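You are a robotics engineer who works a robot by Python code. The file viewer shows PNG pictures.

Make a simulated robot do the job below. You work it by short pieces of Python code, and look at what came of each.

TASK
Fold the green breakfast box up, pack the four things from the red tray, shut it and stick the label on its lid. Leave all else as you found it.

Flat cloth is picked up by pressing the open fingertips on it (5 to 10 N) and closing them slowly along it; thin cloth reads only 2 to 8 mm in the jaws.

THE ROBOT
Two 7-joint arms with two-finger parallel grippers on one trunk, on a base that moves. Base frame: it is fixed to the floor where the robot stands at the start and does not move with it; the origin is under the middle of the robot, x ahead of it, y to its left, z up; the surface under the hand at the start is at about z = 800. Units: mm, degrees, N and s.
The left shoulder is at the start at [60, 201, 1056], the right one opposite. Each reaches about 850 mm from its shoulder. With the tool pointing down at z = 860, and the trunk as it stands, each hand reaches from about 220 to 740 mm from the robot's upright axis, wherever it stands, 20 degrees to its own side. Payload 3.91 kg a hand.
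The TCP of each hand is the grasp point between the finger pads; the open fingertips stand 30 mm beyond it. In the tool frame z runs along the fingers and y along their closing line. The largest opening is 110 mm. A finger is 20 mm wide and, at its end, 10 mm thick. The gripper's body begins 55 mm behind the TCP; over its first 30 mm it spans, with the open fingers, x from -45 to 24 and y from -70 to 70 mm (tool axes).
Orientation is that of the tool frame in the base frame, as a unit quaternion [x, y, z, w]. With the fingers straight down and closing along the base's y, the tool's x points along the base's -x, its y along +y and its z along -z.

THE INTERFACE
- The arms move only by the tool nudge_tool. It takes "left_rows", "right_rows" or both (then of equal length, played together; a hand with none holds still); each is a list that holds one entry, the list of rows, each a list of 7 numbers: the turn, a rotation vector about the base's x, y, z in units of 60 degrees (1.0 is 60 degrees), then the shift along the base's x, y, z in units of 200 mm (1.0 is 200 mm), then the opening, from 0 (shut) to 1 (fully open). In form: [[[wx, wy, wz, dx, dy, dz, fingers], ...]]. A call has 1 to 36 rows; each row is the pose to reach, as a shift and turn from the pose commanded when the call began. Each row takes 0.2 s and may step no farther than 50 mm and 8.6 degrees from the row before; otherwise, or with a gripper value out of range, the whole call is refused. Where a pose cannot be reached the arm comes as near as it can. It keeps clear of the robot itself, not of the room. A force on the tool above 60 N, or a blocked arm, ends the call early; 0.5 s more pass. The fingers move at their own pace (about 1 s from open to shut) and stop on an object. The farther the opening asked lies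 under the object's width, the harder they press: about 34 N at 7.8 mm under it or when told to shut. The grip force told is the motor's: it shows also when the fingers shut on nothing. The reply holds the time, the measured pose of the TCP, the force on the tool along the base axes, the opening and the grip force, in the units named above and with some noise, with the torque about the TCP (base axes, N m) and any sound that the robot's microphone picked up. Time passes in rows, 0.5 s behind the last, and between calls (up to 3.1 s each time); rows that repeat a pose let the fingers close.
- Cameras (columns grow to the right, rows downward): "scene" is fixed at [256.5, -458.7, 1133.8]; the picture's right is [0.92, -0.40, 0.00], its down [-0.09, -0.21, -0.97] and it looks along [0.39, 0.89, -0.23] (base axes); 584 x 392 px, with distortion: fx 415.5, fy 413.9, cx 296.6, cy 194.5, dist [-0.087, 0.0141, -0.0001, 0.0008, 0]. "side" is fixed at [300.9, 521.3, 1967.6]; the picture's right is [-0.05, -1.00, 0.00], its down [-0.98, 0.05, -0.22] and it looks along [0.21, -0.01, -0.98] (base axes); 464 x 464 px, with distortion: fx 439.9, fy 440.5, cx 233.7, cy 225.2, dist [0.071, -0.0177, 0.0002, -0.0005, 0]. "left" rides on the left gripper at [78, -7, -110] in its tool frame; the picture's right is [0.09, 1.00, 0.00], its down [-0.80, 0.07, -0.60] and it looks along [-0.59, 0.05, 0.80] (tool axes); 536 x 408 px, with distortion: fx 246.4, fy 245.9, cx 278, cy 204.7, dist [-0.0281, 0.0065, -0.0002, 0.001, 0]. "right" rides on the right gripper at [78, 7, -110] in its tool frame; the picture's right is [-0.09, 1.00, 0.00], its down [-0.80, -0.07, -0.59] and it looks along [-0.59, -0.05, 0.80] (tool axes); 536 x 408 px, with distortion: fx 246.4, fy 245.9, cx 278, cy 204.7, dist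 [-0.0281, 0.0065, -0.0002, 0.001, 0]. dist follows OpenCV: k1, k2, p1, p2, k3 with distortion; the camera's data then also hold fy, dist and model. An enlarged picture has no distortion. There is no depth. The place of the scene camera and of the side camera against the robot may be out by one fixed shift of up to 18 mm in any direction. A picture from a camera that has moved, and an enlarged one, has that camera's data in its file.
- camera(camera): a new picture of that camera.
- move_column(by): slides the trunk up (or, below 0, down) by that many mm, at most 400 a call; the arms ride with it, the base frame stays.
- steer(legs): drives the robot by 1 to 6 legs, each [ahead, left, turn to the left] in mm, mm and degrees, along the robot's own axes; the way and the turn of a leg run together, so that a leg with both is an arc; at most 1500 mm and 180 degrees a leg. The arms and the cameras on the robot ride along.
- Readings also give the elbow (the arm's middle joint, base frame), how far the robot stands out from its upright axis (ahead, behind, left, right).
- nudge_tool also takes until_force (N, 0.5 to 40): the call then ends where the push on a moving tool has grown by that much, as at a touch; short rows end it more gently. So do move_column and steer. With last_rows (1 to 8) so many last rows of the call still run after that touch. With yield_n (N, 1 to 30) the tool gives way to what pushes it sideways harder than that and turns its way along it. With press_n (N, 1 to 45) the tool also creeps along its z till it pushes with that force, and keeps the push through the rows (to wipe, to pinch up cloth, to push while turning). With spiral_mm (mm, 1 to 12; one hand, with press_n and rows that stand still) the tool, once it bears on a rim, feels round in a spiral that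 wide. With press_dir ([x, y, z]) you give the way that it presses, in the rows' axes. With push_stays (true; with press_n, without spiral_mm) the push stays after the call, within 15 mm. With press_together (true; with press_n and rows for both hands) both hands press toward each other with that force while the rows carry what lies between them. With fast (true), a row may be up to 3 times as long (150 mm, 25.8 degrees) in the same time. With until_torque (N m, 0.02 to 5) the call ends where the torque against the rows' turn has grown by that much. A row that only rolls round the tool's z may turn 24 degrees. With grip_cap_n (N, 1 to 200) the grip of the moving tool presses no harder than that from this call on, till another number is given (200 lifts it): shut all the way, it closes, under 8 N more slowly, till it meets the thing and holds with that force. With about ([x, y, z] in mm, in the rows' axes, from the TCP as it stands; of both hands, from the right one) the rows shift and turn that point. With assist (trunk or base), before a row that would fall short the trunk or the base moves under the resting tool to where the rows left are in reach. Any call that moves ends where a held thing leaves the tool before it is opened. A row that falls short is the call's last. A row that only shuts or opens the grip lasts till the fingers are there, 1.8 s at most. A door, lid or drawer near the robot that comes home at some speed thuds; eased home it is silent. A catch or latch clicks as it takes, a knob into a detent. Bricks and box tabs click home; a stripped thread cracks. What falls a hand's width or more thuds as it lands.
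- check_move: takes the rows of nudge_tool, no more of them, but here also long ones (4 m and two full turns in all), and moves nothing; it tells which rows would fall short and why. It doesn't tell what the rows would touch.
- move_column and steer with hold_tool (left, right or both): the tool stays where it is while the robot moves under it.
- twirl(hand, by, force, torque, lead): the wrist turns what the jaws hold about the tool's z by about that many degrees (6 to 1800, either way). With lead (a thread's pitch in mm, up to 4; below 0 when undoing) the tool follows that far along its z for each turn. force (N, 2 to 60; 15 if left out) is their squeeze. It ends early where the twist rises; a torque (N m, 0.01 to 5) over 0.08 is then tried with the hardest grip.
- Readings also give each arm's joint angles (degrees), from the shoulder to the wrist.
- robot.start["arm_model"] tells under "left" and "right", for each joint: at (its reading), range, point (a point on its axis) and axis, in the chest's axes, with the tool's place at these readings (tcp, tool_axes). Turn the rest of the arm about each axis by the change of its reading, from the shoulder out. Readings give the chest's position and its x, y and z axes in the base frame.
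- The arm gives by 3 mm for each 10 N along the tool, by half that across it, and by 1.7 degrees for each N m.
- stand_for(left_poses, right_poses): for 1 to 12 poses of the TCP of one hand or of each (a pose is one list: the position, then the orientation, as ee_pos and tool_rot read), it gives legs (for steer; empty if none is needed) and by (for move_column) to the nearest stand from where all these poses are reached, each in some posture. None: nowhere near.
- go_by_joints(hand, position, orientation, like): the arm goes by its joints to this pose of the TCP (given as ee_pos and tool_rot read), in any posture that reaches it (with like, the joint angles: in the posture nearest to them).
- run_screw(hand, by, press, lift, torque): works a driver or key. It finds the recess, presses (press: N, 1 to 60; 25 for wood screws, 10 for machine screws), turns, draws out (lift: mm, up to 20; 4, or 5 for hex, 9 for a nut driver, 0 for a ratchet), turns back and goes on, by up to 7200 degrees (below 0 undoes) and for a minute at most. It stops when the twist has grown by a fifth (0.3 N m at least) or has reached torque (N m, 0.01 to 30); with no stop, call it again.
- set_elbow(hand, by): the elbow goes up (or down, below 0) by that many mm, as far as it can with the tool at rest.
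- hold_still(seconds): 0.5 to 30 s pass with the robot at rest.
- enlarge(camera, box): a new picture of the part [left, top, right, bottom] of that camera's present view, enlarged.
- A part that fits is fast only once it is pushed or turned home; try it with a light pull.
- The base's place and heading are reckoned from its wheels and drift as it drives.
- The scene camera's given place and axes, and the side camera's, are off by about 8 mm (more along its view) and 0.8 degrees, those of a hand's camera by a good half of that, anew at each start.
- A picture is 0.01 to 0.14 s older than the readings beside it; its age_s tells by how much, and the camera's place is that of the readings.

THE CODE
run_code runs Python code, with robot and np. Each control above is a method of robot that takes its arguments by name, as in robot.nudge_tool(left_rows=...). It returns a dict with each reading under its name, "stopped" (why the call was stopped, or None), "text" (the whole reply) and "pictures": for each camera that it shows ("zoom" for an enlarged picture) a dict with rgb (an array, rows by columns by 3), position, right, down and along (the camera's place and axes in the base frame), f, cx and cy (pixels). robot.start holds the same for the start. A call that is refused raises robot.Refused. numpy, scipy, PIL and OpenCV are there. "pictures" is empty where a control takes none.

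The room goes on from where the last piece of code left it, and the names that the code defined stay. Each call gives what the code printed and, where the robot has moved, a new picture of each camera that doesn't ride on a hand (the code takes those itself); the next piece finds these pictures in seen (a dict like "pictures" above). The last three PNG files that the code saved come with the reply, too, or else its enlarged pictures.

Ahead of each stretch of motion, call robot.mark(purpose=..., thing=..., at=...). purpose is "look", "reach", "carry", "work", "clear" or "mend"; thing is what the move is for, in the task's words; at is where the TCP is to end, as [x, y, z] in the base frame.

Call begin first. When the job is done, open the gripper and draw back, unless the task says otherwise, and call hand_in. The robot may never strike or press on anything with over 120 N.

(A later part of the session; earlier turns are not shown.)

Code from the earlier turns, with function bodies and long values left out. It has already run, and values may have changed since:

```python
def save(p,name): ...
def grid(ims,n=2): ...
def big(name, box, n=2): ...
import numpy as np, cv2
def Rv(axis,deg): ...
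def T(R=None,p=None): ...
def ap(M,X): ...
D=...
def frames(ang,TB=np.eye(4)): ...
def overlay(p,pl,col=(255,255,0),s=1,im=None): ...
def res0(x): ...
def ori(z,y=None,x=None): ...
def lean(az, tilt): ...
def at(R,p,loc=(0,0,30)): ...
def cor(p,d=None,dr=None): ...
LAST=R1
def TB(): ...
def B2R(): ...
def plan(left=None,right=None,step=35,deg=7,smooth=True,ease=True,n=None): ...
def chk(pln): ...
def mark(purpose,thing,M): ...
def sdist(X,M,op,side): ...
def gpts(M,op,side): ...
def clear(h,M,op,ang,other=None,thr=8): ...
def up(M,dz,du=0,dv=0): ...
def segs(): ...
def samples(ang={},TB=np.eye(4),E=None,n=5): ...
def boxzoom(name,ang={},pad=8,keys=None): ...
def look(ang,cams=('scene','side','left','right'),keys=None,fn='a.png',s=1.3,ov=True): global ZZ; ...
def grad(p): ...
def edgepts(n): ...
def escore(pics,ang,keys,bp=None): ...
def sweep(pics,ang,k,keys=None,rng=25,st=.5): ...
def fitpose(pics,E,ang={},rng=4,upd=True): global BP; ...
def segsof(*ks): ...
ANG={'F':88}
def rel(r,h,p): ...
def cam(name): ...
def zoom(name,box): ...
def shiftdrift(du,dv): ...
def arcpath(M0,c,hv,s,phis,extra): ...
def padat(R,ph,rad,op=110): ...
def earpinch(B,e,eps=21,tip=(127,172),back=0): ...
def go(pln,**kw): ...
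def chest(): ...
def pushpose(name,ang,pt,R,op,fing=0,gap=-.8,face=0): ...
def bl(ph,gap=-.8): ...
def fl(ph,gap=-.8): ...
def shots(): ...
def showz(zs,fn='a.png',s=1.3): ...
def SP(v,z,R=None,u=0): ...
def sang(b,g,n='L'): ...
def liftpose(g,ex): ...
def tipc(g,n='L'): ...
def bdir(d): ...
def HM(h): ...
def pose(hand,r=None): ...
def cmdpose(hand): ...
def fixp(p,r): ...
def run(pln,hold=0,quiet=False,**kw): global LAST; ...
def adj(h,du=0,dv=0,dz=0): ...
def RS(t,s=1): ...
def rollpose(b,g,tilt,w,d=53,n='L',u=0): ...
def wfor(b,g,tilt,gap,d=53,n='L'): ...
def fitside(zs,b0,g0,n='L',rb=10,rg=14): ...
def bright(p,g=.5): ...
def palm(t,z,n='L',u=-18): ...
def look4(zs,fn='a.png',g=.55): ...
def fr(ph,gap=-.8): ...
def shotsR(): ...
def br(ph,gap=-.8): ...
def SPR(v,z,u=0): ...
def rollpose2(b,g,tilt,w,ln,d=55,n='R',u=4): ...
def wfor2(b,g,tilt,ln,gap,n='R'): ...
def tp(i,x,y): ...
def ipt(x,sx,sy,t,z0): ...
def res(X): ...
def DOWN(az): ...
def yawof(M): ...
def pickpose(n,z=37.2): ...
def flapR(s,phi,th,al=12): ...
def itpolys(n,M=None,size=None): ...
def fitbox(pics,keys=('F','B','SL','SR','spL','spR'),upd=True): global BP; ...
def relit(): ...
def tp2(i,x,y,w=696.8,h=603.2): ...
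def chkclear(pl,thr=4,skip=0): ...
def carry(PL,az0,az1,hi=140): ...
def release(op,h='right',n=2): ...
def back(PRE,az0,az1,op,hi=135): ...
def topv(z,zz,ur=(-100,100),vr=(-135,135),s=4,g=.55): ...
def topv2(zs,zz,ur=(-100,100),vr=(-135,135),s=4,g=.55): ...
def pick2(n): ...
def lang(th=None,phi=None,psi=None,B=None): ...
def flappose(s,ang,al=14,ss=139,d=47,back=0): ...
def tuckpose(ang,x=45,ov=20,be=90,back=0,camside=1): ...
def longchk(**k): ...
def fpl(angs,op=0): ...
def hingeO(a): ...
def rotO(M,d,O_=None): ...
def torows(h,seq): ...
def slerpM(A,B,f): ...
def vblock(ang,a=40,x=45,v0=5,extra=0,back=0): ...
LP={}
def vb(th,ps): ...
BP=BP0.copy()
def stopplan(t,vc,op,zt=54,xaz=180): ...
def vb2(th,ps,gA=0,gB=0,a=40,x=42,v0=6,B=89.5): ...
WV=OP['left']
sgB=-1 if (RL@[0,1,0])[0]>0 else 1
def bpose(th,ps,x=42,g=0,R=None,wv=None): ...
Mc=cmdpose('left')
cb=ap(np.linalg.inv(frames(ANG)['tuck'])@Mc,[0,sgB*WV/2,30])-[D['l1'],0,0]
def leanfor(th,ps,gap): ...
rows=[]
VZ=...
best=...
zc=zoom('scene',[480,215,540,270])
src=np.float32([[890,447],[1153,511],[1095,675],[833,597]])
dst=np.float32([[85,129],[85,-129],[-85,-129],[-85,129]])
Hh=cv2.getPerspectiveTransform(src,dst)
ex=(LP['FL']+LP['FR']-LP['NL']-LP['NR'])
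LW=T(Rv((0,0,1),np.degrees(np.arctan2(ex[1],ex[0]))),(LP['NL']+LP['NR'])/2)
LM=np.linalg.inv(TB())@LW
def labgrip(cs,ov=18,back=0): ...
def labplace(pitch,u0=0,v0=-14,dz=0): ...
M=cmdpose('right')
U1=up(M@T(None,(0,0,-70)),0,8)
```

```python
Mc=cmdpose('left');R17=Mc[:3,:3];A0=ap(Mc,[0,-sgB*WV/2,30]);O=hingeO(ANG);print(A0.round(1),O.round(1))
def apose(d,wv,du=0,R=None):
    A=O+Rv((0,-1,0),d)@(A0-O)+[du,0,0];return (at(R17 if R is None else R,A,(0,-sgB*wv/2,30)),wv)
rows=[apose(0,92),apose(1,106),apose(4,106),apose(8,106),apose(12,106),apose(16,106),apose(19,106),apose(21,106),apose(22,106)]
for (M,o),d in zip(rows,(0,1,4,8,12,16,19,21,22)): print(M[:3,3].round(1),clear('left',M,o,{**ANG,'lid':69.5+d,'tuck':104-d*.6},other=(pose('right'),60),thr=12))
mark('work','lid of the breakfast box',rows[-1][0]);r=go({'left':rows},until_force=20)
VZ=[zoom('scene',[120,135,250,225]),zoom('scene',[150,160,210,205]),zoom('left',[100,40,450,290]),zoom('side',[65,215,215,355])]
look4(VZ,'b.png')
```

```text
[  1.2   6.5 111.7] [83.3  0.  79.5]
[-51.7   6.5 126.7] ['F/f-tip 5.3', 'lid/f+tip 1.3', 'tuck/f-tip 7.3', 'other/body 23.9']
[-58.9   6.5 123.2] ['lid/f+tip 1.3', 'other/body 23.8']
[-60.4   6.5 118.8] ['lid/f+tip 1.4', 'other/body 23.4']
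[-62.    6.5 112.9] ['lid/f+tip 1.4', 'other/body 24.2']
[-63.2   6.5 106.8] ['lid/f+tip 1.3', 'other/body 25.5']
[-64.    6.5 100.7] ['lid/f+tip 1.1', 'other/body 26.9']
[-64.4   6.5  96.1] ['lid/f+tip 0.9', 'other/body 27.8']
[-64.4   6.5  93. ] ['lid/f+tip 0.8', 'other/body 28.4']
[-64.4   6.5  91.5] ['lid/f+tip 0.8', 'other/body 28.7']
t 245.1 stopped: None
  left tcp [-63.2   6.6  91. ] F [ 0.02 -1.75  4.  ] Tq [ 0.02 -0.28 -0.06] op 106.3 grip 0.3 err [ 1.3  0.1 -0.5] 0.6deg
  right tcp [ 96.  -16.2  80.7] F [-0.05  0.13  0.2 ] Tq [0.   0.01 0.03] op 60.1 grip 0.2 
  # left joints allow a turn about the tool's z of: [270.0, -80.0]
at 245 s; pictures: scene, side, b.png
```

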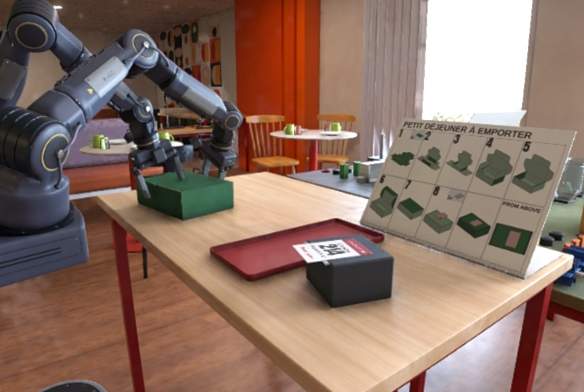

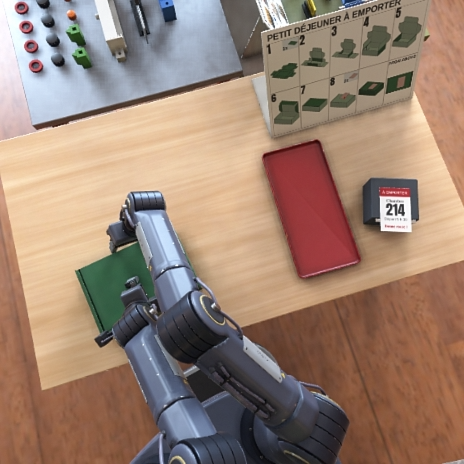

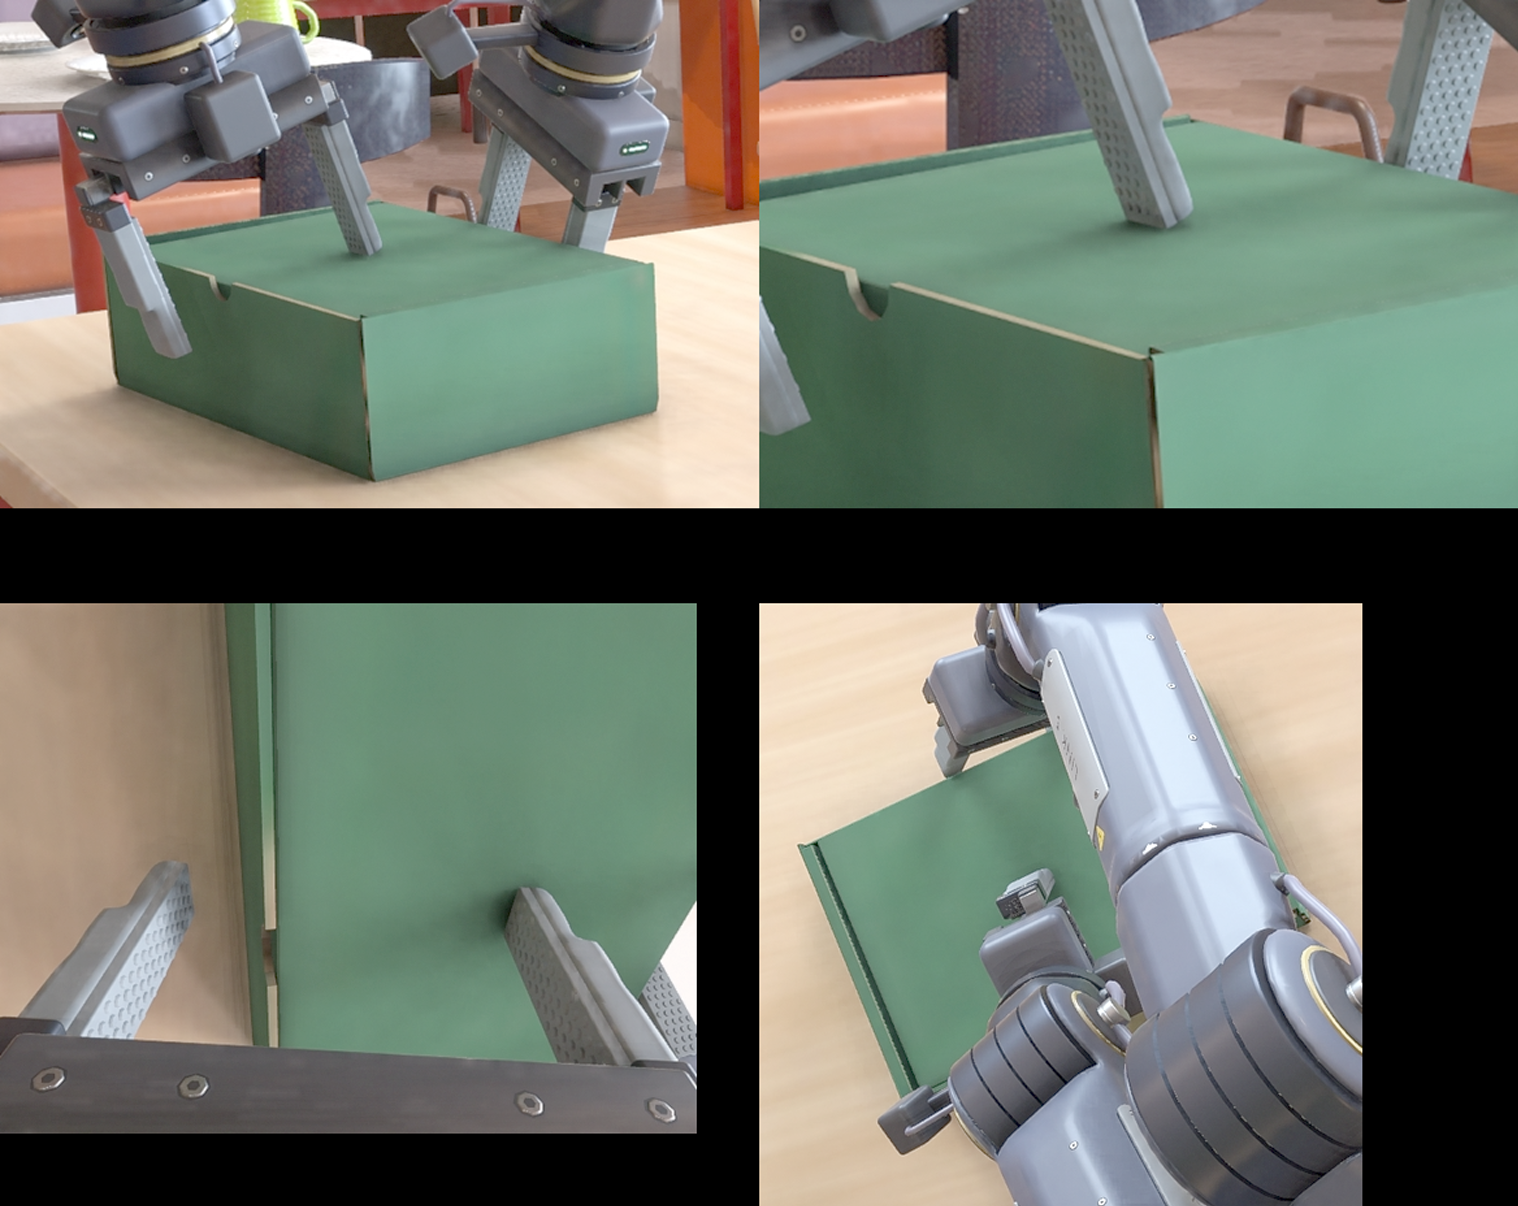

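```python
ANG.update(lid=91,tuck=90)
G=LM@labgrip(1);PRE=LM@labgrip(1,back=45)
M=cmdpose('right');U1=up(M@T(None,(0,0,-62)),0,6)
m1=slerpM(U1,PRE,.25);m1[:3,3]=[45,-210,190];m2=slerpM(U1,PRE,.75);m2[:3,3]=[-170,-460,175];m3=slerpM(U1,PRE,.97);m3[:3,3]=[-236,-580,112]
Ml=cmdpose('left');SB=T(ori(lean(90,12),x=(0,1,0)),(0,190,190))
l1=up(Ml,25,-3);l2=slerpM(Ml,SB,.25);l2[:3,3]=[-62,40,180]
pl=plan(right=[(U1,60),(m1,50),(m2,30),(m3,24),(PRE,24)],left=[(l1,106),(l2,100),(SB,0)],step=42,deg=8)
# obstacles in the box frame: dispenser with label, tray rim
DP=np.array([[x,y,z] for x in np.arange(30,140,8.) for y in np.arange(-60,61,8.) for z in (0,-25,-50)]+[[x,y,0] for x in np.arange(0,30,4.) for y in np.arange(-38,39,4.)]);DP=ap(LM,DP)
for i in range(len(pl['right'])):
    (Mr,o),(Ml_,ol)=pl['right'][i],pl['left'][i]
    print(i,Mr[:3,3].round(0),round(sdist(DP,Mr,o,-1).min()),round(gpts(Mr,o,-1)[:,2].min()),clear('right',Mr,o,ANG,other=(Ml_,ol),thr=8),'|',Ml_[:3,3].round(0),round(ol),clear('left',Ml_,ol,ANG,thr=8))
print(chk(pl))
```

```text
0 [ 99. -23.  99.] 510 55 ['B/f+tip 6.5', 'B/f-tip 3.9', 'B/f-mid 2.9', 'lid/f+tip 6.5', 'lid/f-tip 5.4', 'lid/f-mid 4.4'] | [-66.   6.  99.] 106 ['lid/f+tip 7.0']
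1 [102. -42. 135.] 509 91 [] | [-67.   6. 115.] 106 []
2 [ 97. -77. 157.] 476 112 [] | [-67.   8. 130.] 105 []
3 [  86. -114.  172.] 440 127 [] | [-67.  13. 145.] 104 []
4 [  71. -151.  183.] 403 137 [] | [-66.  19. 159.] 103 []
5 [  55. -189.  189.] 365 143 [] | [-64.  28. 172.] 102 []
6 [  37. -225.  190.] 327 144 [] | [-62.  40. 180.] 100 []
7 [  15. -258.  190.] 288 144 [] | [-60.  49. 182.] 91 []
8 [ -11. -289.  189.] 255 144 [] | [-57.  58. 183.] 83 []
9 [ -39. -319.  187.] 227 144 [] | [-54.  68. 185.] 75 []
10 [ -69. -348.  186.] 203 144 [] | [-50.  79. 186.] 67 []
11 [ -99. -377.  183.] 182 144 [] | [-46.  90. 187.] 59 []
12 [-128. -407.  181.] 162 140 [] | [-41. 102. 188.] 51 []
13 [-154. -437.  178.] 148 132 [] | [-36. 114. 188.] 43 []
14 [-176. -469.  174.] 127 123 [] | [-30. 127. 189.] 35 []
15 [-199. -503.  163.] 96 110 [] | [-23. 141. 189.] 26 []
16 [-220. -535.  147.] 71 91 [] | [-17. 155. 190.] 18 []
17 [-234. -567.  125.] 54 67 [] | [-10. 169. 190.] 11 []
18 [-234. -591.   93.] 34 35 [] | [ -3. 183. 190.] 3 []
19 [-229. -599.   75.] 30 16 [] | [  0. 190. 190.] 0 []
left hand would fall short: row 18, 19, 20 (row 18: joint 1 at its end (1 is at the shoulder); short by 3.0 mm and 0.0 degrees; another posture of the arm reaches the last pose; with assist the robot looks for a place from which the rows are in reach)
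at 245 s; pictures: scene, side
```

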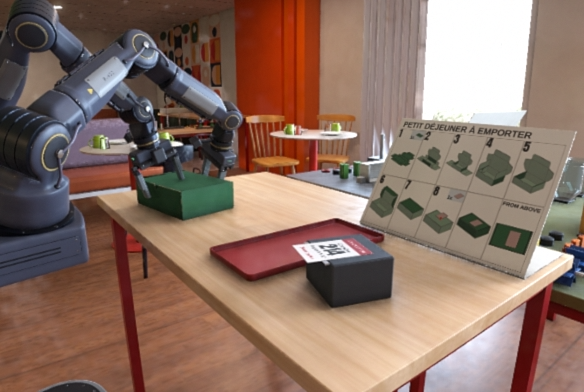

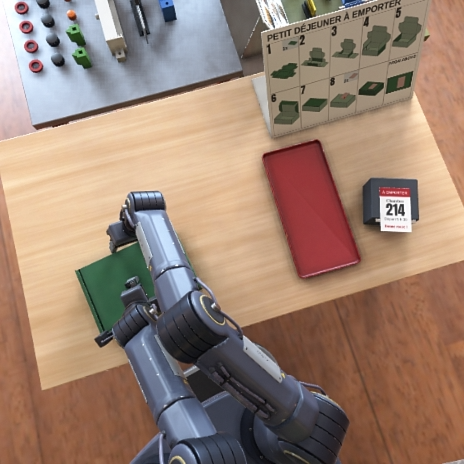

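```python
SB=T(ori(lean(90,5),x=(0,1,0)),(5,120,185));l2=slerpM(Ml,SB,.25);l2[:3,3]=[-62,30,178]
pl=plan(right=[(U1,60),(m1,50),(m2,30),(m3,24),(PRE,24)],left=[(l1,106),(l2,100),(SB,0)],step=42,deg=8)
print(chk(pl))
for pitch in (14,20):
    PLc=labplace(pitch,0,-19.3)@labgrip(1);c1=slerpM(up(G,60),PLc,.5);c1[:3,3]=[-140,-330,160]
    LPr=at(DOWN(90),(38,-19,82))
    Rr=[U1,m1,m2,PRE,G,up(G,60),c1,up(PLc,30),PLc,PLc,PLc,PLc@T(None,(0,0,-30))];Ll=[l1,l2,SB,SB,SB,SB,SB,SB,SB,up(LPr,40),LPr,LPr]
    print(pitch,PLc[:3,3].round(0),longchk(right=Rr,left=Ll))
```

```text
every row is in reach
14 [-65. -19. 112.] right hand would fall short: row 7, 8, 9, 10 (row 7: joint 4 at its end (1 is at the shoulder); short by 34.0 mm and 2.0 degrees; another posture of the arm reaches the last pose; with assist the robot looks for a place from which the rows are in reach)
20 [-61. -19. 125.] right hand would fall short: row 7, 8, 9, 10, 11, 12 (row 7: joint 4 at its end (1 is at the shoulder); short by 38.0 mm and 2.0 degrees; the last pose is in reach with the trunk moved by 50.0 mm; with assist the robot looks for a place from which the rows are in reach)
at 245 s; pictures: scene, side
```

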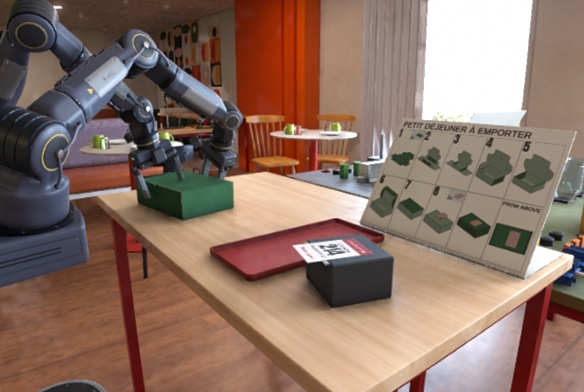

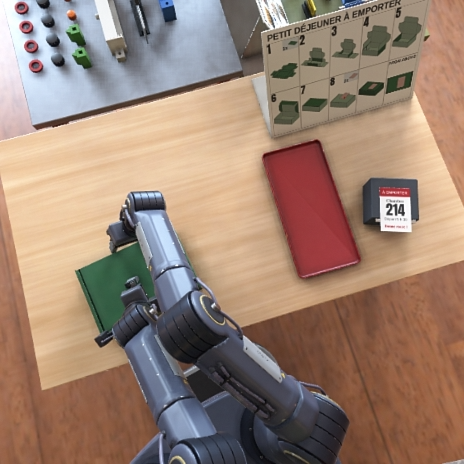

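```python
mark('reach','label',PRE);r=go(pl)
print('\n'.join(l for l in LAST['text'].split('\n') if 'joint a' in l))
for h in('left','right'): print(h,ap(np.linalg.inv(B2R()),LAST[h+'_elbow']).round(0))
lab=lambda W:[ap(W,[[0,-38,0],[114,-38,0],[114,38,0],[0,38,0]])]
VZ=[zoom('scene',[120,160,250,230]),zoom('scene',[220,215,360,310]),zoom('right',[170,40,400,240]),zoom('side',[65,215,215,355])]
save(grid([overlay(cor(bright(z,.6)),lab(LW),s=1.3) for z in VZ]),'a.png')
```

```text
t 249.8 stopped: None
  left tcp [  6.  120.8 185.2] F [-0.33  0.25 -0.8 ] Tq [-0.01 -0.02 -0.01] op 0.0 grip 0.1 err [1.  0.8 0.2] 0.5deg
  right tcp [-229.  -599.2   75.8] F [-0.1 -0.5  0.4] Tq [-0.02  0.01 -0.03] op 24.1 grip 0.0 err [0.5 0.1 0.7] 0.2deg
  # left joints allow a turn about the tool's z of: [240.0, -110.0]
  # right joints allow a turn about the tool's z of: [90.0, -280.0]
left_joint angles: [127.9, -60.8, 105.8, 83.4, -135.3, -74.3, 67.4]
right_joint angles: [64.8, 49.3, -24.4, 117.5, -44.8, -103.4, 96.6]
left [-272.   37.  486.]
right [-332. -498.  378.]
at 250 s; pictures: scene, side, a.png
```

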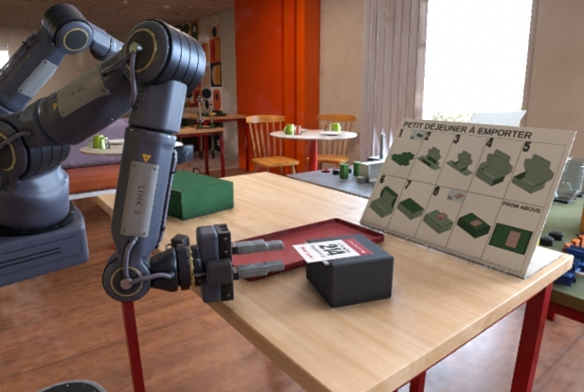

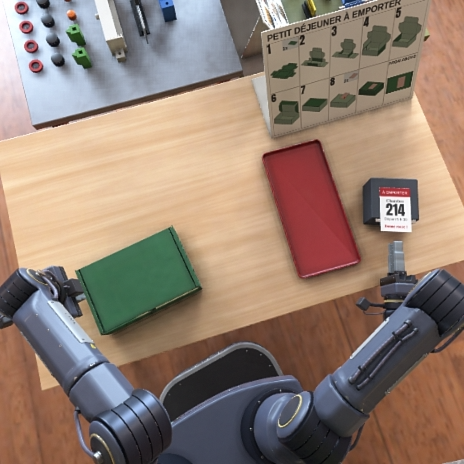

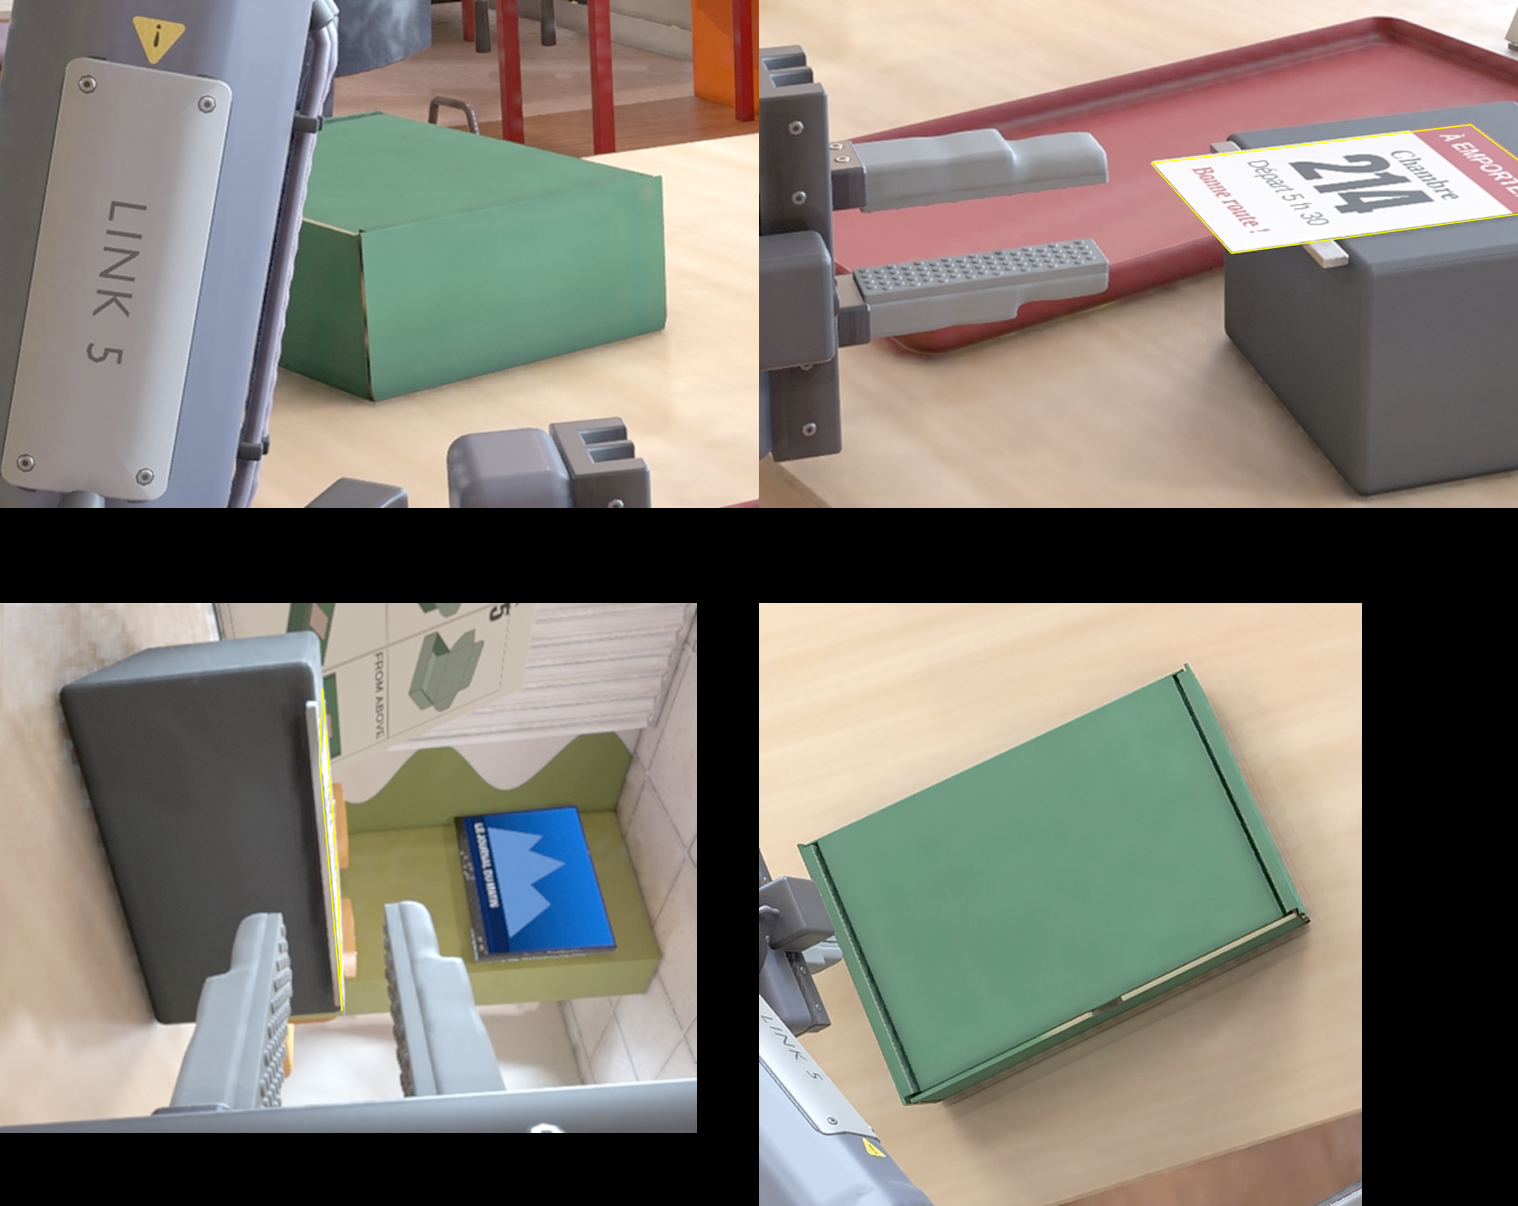

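```python
G=up(LM@labgrip(1),-.3);mark('reach','label',G)
pl=plan(right=[(G,16)],step=20);pl['right']+=[(G,16),(G,0)]
r=go(pl,grip_cap_n=30)
VZ=[zoom('scene',[250,220,400,320]),zoom('side',[355,168,445,258]),zoom('right',[170,20,400,220])]
save(grid([overlay(cor(bright(z,.7)),lab(LW),s=1.3) for z in VZ]),'a.png')
```

```text
t 256.0 stopped: None
  left tcp [  6.  120.7 185.3] F [ 0.08  0.18 -0.4 ] Tq [ 0.04  0.03 -0.02] op 0.0 grip 0.1 
  right tcp [-191.  -621.7   77.1] F [-0.76 -0.    0.7 ] Tq [-0.02 -0.02  0.01] op 0.1 grip 2.2 err [-1.  -0.7  2.3] 0.1deg
  # right joints allow a turn about the tool's z of: [90.0, -350.0]
at 256 s; pictures: scene, side, a.png
```

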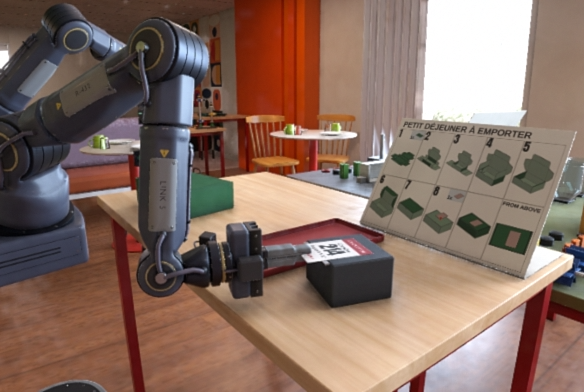

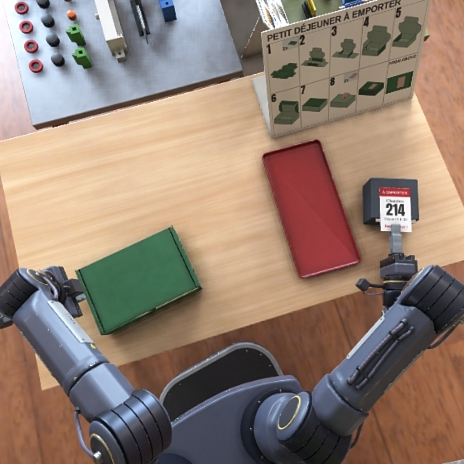

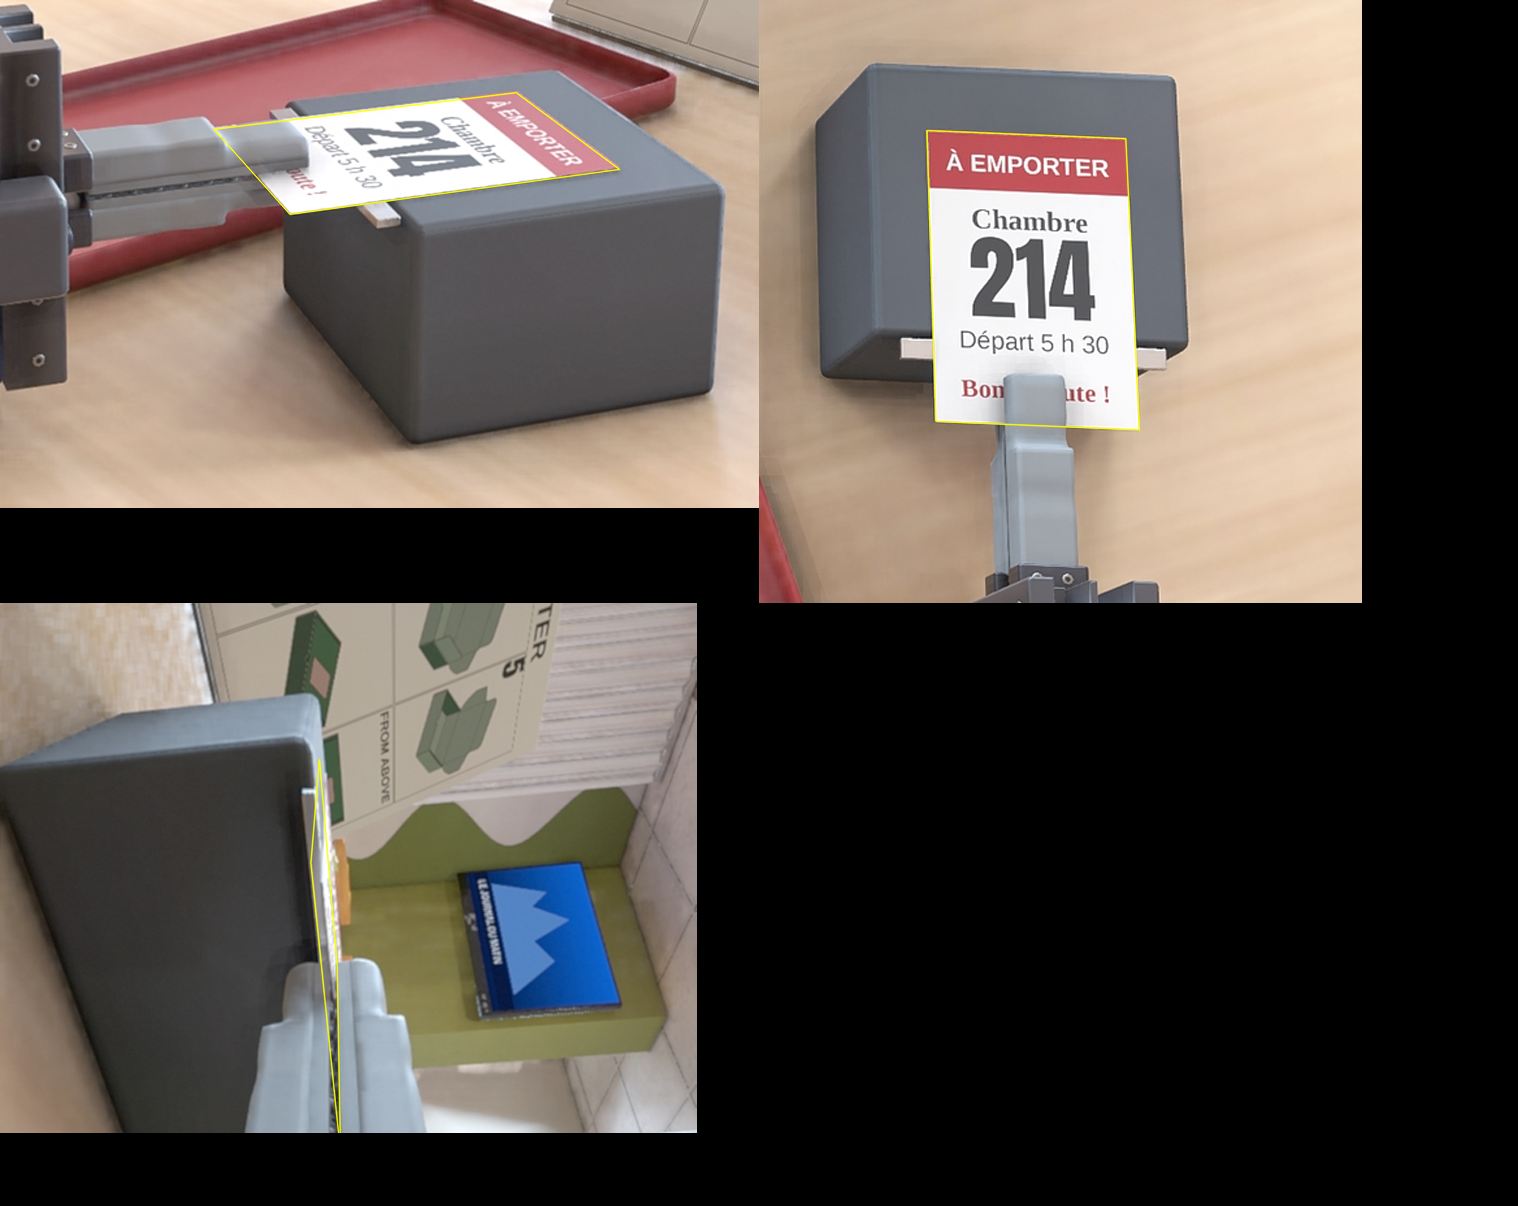

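```python
rr=robot.camera(camera='right');print(rr['text'][:900])
```

```text
taken
at 256 s; pictures: none, as the robot has not moved
```

```python
r=run({'right':[(cmdpose('right'),0)]},grip_cap_n=200)
```

```text
t 256.3 stopped: None
  left tcp [  6.  120.7 185.3] F [ 0.23  0.55 -0.2 ] Tq [-0.01  0.    0.02] op 0.0 grip 0.0 
  right tcp [-191.  -621.7   77.1] F [0.  0.  0.8] Tq [-0.01  0.02  0.03] op 0.1 grip 2.3 err [-1.  -0.7  2.3] 0.1deg
  # right joints allow a turn about the tool's z of: [90.0, -350.0]
at 256 s; pictures: scene, side
```

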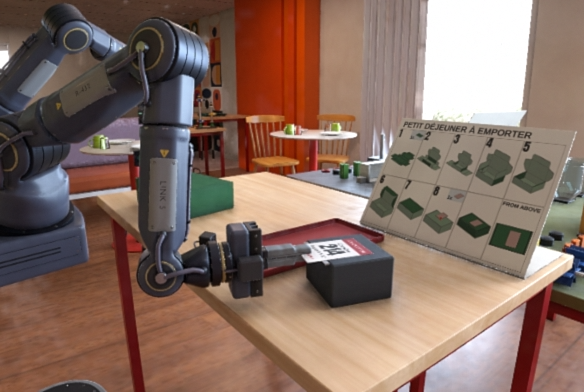

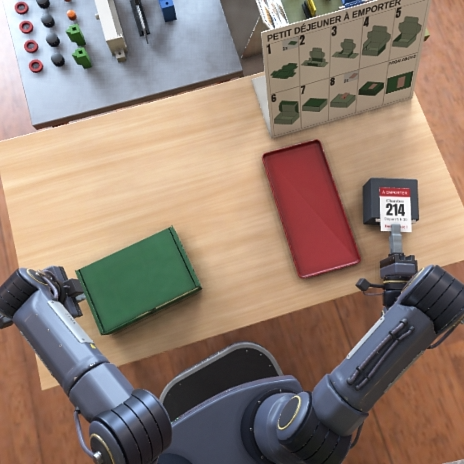

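```python
M=up(cmdpose('right'),-.8);r=run({'right':[(M,4),(M,4),(M,0)]},grip_cap_n=200)
save(bright(zoom('right',[220,60,340,200]),.7),'a.png')
```

```text
t 257.3 stopped: None
  left tcp [  5.8 120.9 185.4] F [-0.71 -0.13 -0.3 ] Tq [ 0.   -0.02  0.  ] op 0.0 grip 0.0 
  right tcp [-190.7 -621.9   77. ] F [0.04 0.09 3.7 ] Tq [-0.04 -0.06  0.  ] op 0.2 grip 31.7 err [-0.7 -1.   3. ] 0.1deg
  # right joints allow a turn about the tool's z of: [90.0, -350.0]
at 257 s; pictures: scene, side, a.png
```

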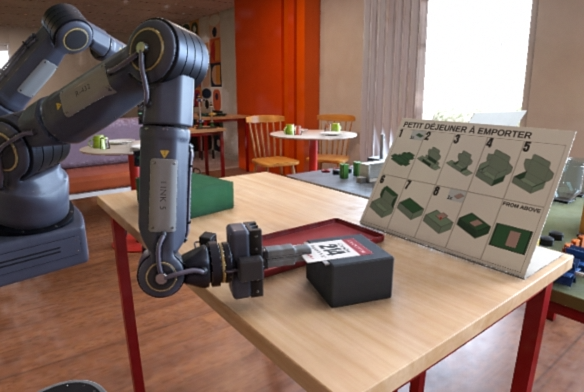

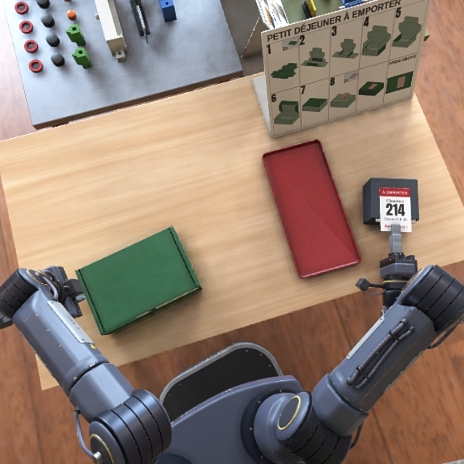

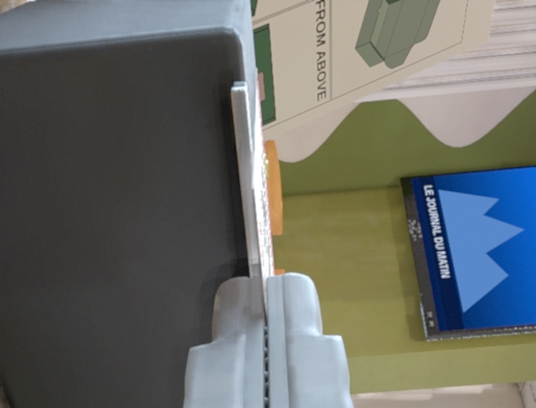

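```python
Mg=pose('right');LREL=np.linalg.inv(Mg)@LM;LREL[:3,:3]=np.linalg.inv(labgrip(1))[:3,:3];LREL[1,3]=0;print(LREL.round(2))
M=up(cmdpose('right'),2.5);Pf=ap(LM,[114,0,0]);ax=LM[:3,1]
def tip_(M,d,dz=0): R=Rv(ax,d);return up(T(R,Pf-R@Pf)@M,dz)
rows=[(tip_(M,2,.5),0),(tip_(M,5,1),0),(tip_(M,9,2),0),(tip_(M,12,6),0),(tip_(M,14,18),0)]
print([m[:3,3].round(0).tolist() for m,o in rows])
mark('work','label',rows[-1][0]);r=go({'right':rows},until_force=18)
VZ=[zoom('scene',[250,190,400,300]),zoom('side',[355,168,445,258]),zoom('right',[170,20,400,220])]
LWn=TB()@pose('right')@LREL
save(grid([overlay(cor(bright(z,.7)),lab(LWn),s=1.3) for z in VZ]),'a.png')
```

```text
[[ 0.    1.    0.    1.18]
 [ 0.    0.    1.    0.  ]
 [ 1.    0.    0.   12.11]
 [ 0.    0.    0.    1.  ]]
[[-190.0, -621.0, 81.0], [-190.0, -621.0, 88.0], [-188.0, -622.0, 98.0], [-187.0, -622.0, 109.0], [-186.0, -623.0, 125.0]]
t 259.8 stopped: None
  left tcp [  5.9 120.7 185.3] F [-0.08 -0.18  0.6 ] Tq [-0.02  0.01 -0.01] op 0.0 grip 0.0 
  right tcp [-186.5 -621.5  125.4] F [ 0.61  0.94 -0.5 ] Tq [ 0.    0.   -0.01] op 0.2 grip 32.2 err [-0.1  1.4  0.5] 0.1deg
  # right joints allow a turn about the tool's z of: [70.0, -360.0]
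at 260 s; pictures: scene, side, a.png
```

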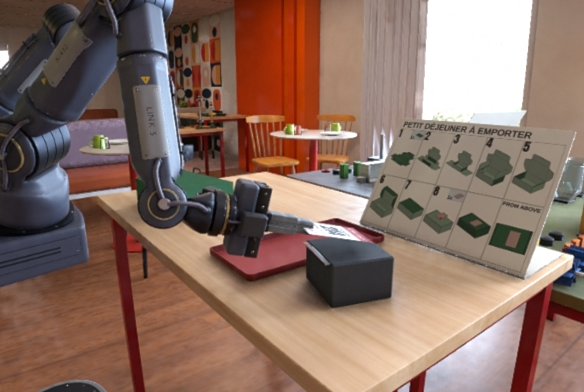

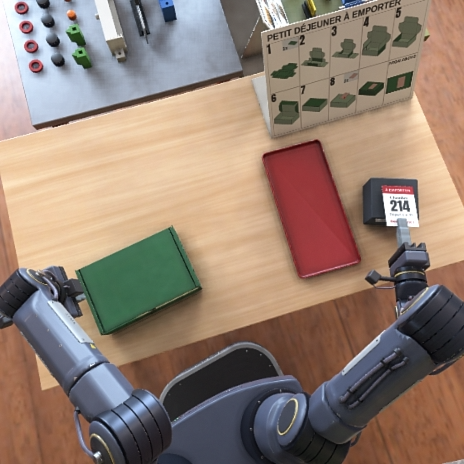

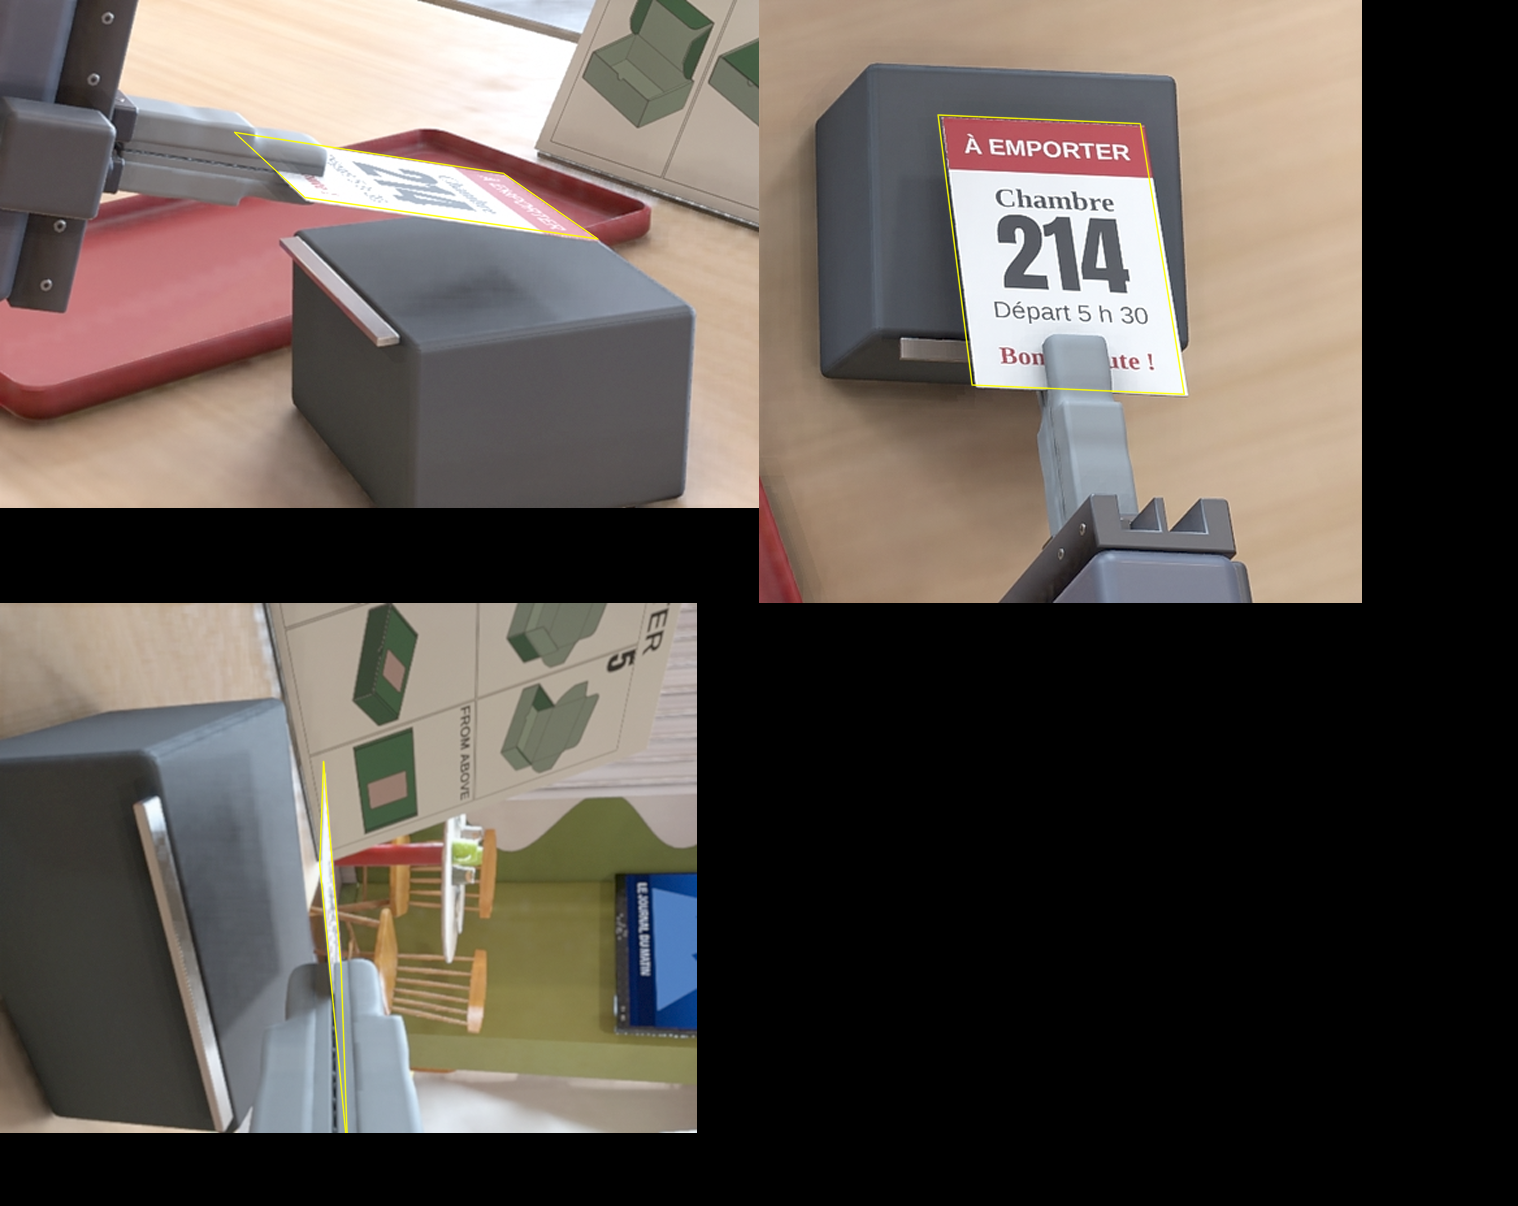

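```python
zz=big('side',[65,215,215,350],2)
save(topv2(zz,80,(-100,100),(-145,145),4),'a.png')
zl=[zoom('left',[150,0,420,200])];look4(zl,'b.png')
```

```text
at 260 s; pictures: a.png, b.png
```

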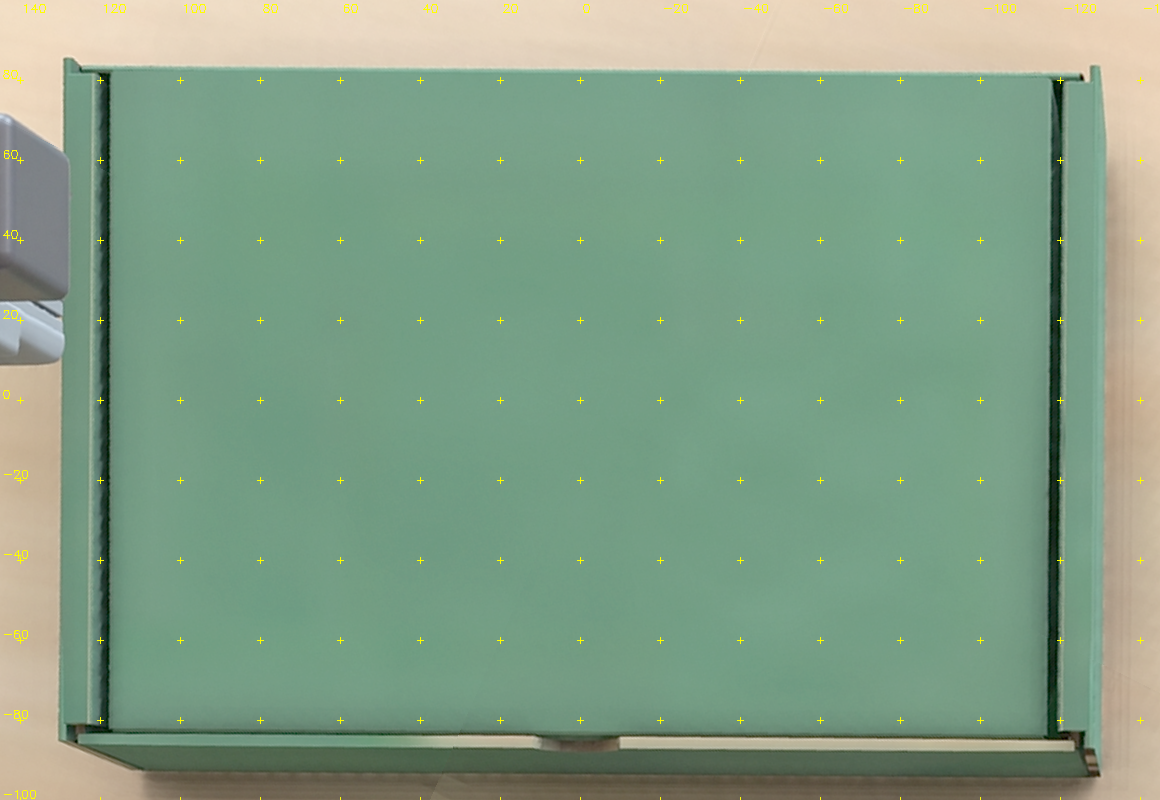

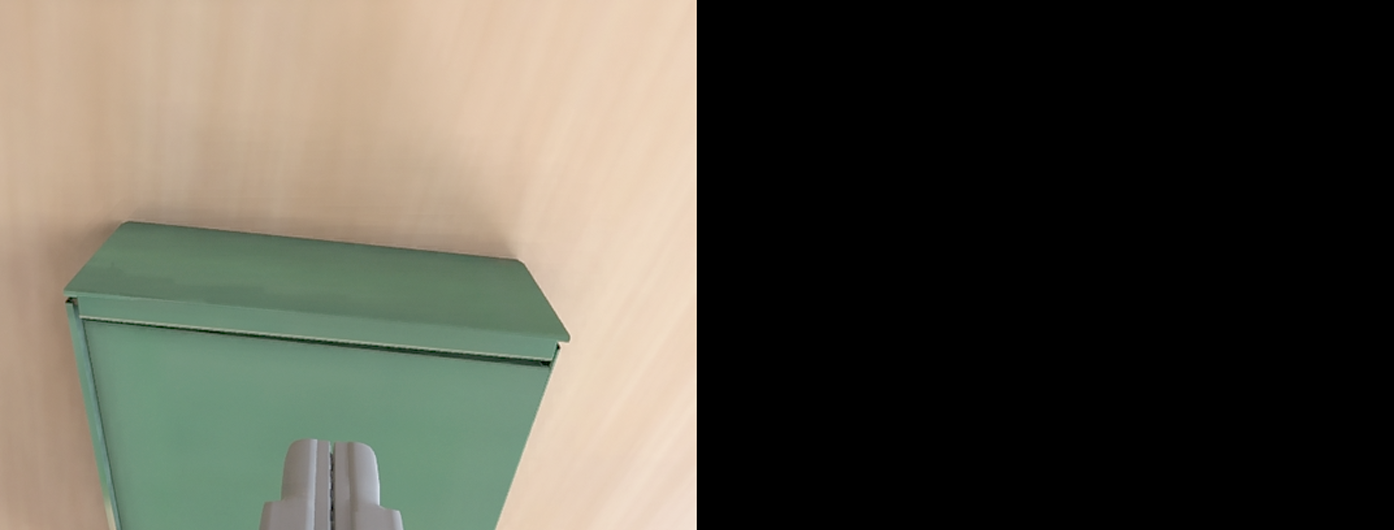

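```python
BP[:2]+=TB()[:2,:2]@[-1.6,.2];BP[3]-=.42;ANG.update(B=90.7,lid=90.6,tuck=89)
def lay(pitch,dz=0,u0=-.7,v0=-19.3): return T(None,(u0+57,v0,80.7+dz))@T(Rv((0,1,0),pitch))@T(None,(-114,0,0))@np.linalg.inv(LREL)
M=cmdpose('right');H=lay(10,9)
c0=slerpM(M,H,.15);c0[:3,3]=[-140,-560,150];c1=slerpM(M,H,.45);c1[:3,3]=[-45,-390,152];c2=slerpM(M,H,.85);c2[:3,3]=[-38,-170,145];c3=up(H,16,4,-22)
pl=plan(right=[c0,c1,c2,c3,H],step=42,deg=7);print(len(pl['right']))
for Mr,o in pl['right']:
    Lp=ap(Mr@LREL,[[0,-38,0],[114,-38,0],[114,38,0],[0,38,0]]);print(Mr[:3,3].round(0),'label low',Lp[:,2].min().round(0),'low',gpts(Mr,0,-1)[:,2].min().round(0),clear('right',Mr,0,ANG,other=(pose('left'),0),thr=12))
print(chk(pl))
PIN=at(DOWN(90),(56.5,-19.3,82))
print(clear('right',lay(9),0,ANG,other=(PIN,0),thr=12))
print(longchk(right=[c0,c1,c2,c3,H,lay(9),lay(9),lay(9)@T(None,(0,0,-32)),up(lay(9)@T(None,(0,0,-35)),20,10,-150)],left=[cmdpose('left')]*5+[up(PIN,40),PIN,PIN,PIN]))
```

```text
17
[-170. -609.  133.] label low 103.0 low 89.0 []
[-150. -576.  148.] label low 118.0 low 103.0 []
[-128. -541.  150.] label low 121.0 low 106.0 []
[-104. -508.  151.] label low 123.0 low 106.0 []
[ -80. -474.  152.] label low 124.0 low 106.0 []
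[ -59. -439.  152.] label low 124.0 low 106.0 []
[ -46. -400.  152.] label low 125.0 low 106.0 []
[ -43. -359.  152.] label low 126.0 low 105.0 []
[ -41. -318.  151.] label low 125.0 low 104.0 []
[ -40. -277.  150.] label low 125.0 low 103.0 []
[ -39. -236.  148.] label low 124.0 low 101.0 []
[ -38. -195.  146.] label low 123.0 low 99.0 []
[ -39. -154.  144.] label low 121.0 low 96.0 []
[ -46. -114.  141.] label low 118.0 low 92.0 []
[-56. -74. 135.] label low 113.0 low 87.0 []
[-65. -36. 124.] label low 103.0 low 76.0 []
[-68. -20. 112.] label low 90.0 low 63.0 []
every row is in reach
['F/f-mid 8.8', 'lid/f-tip 8.0', 'lid/f-mid 8.8']
every row is in reach
at 260 s; pictures: scene, side
```

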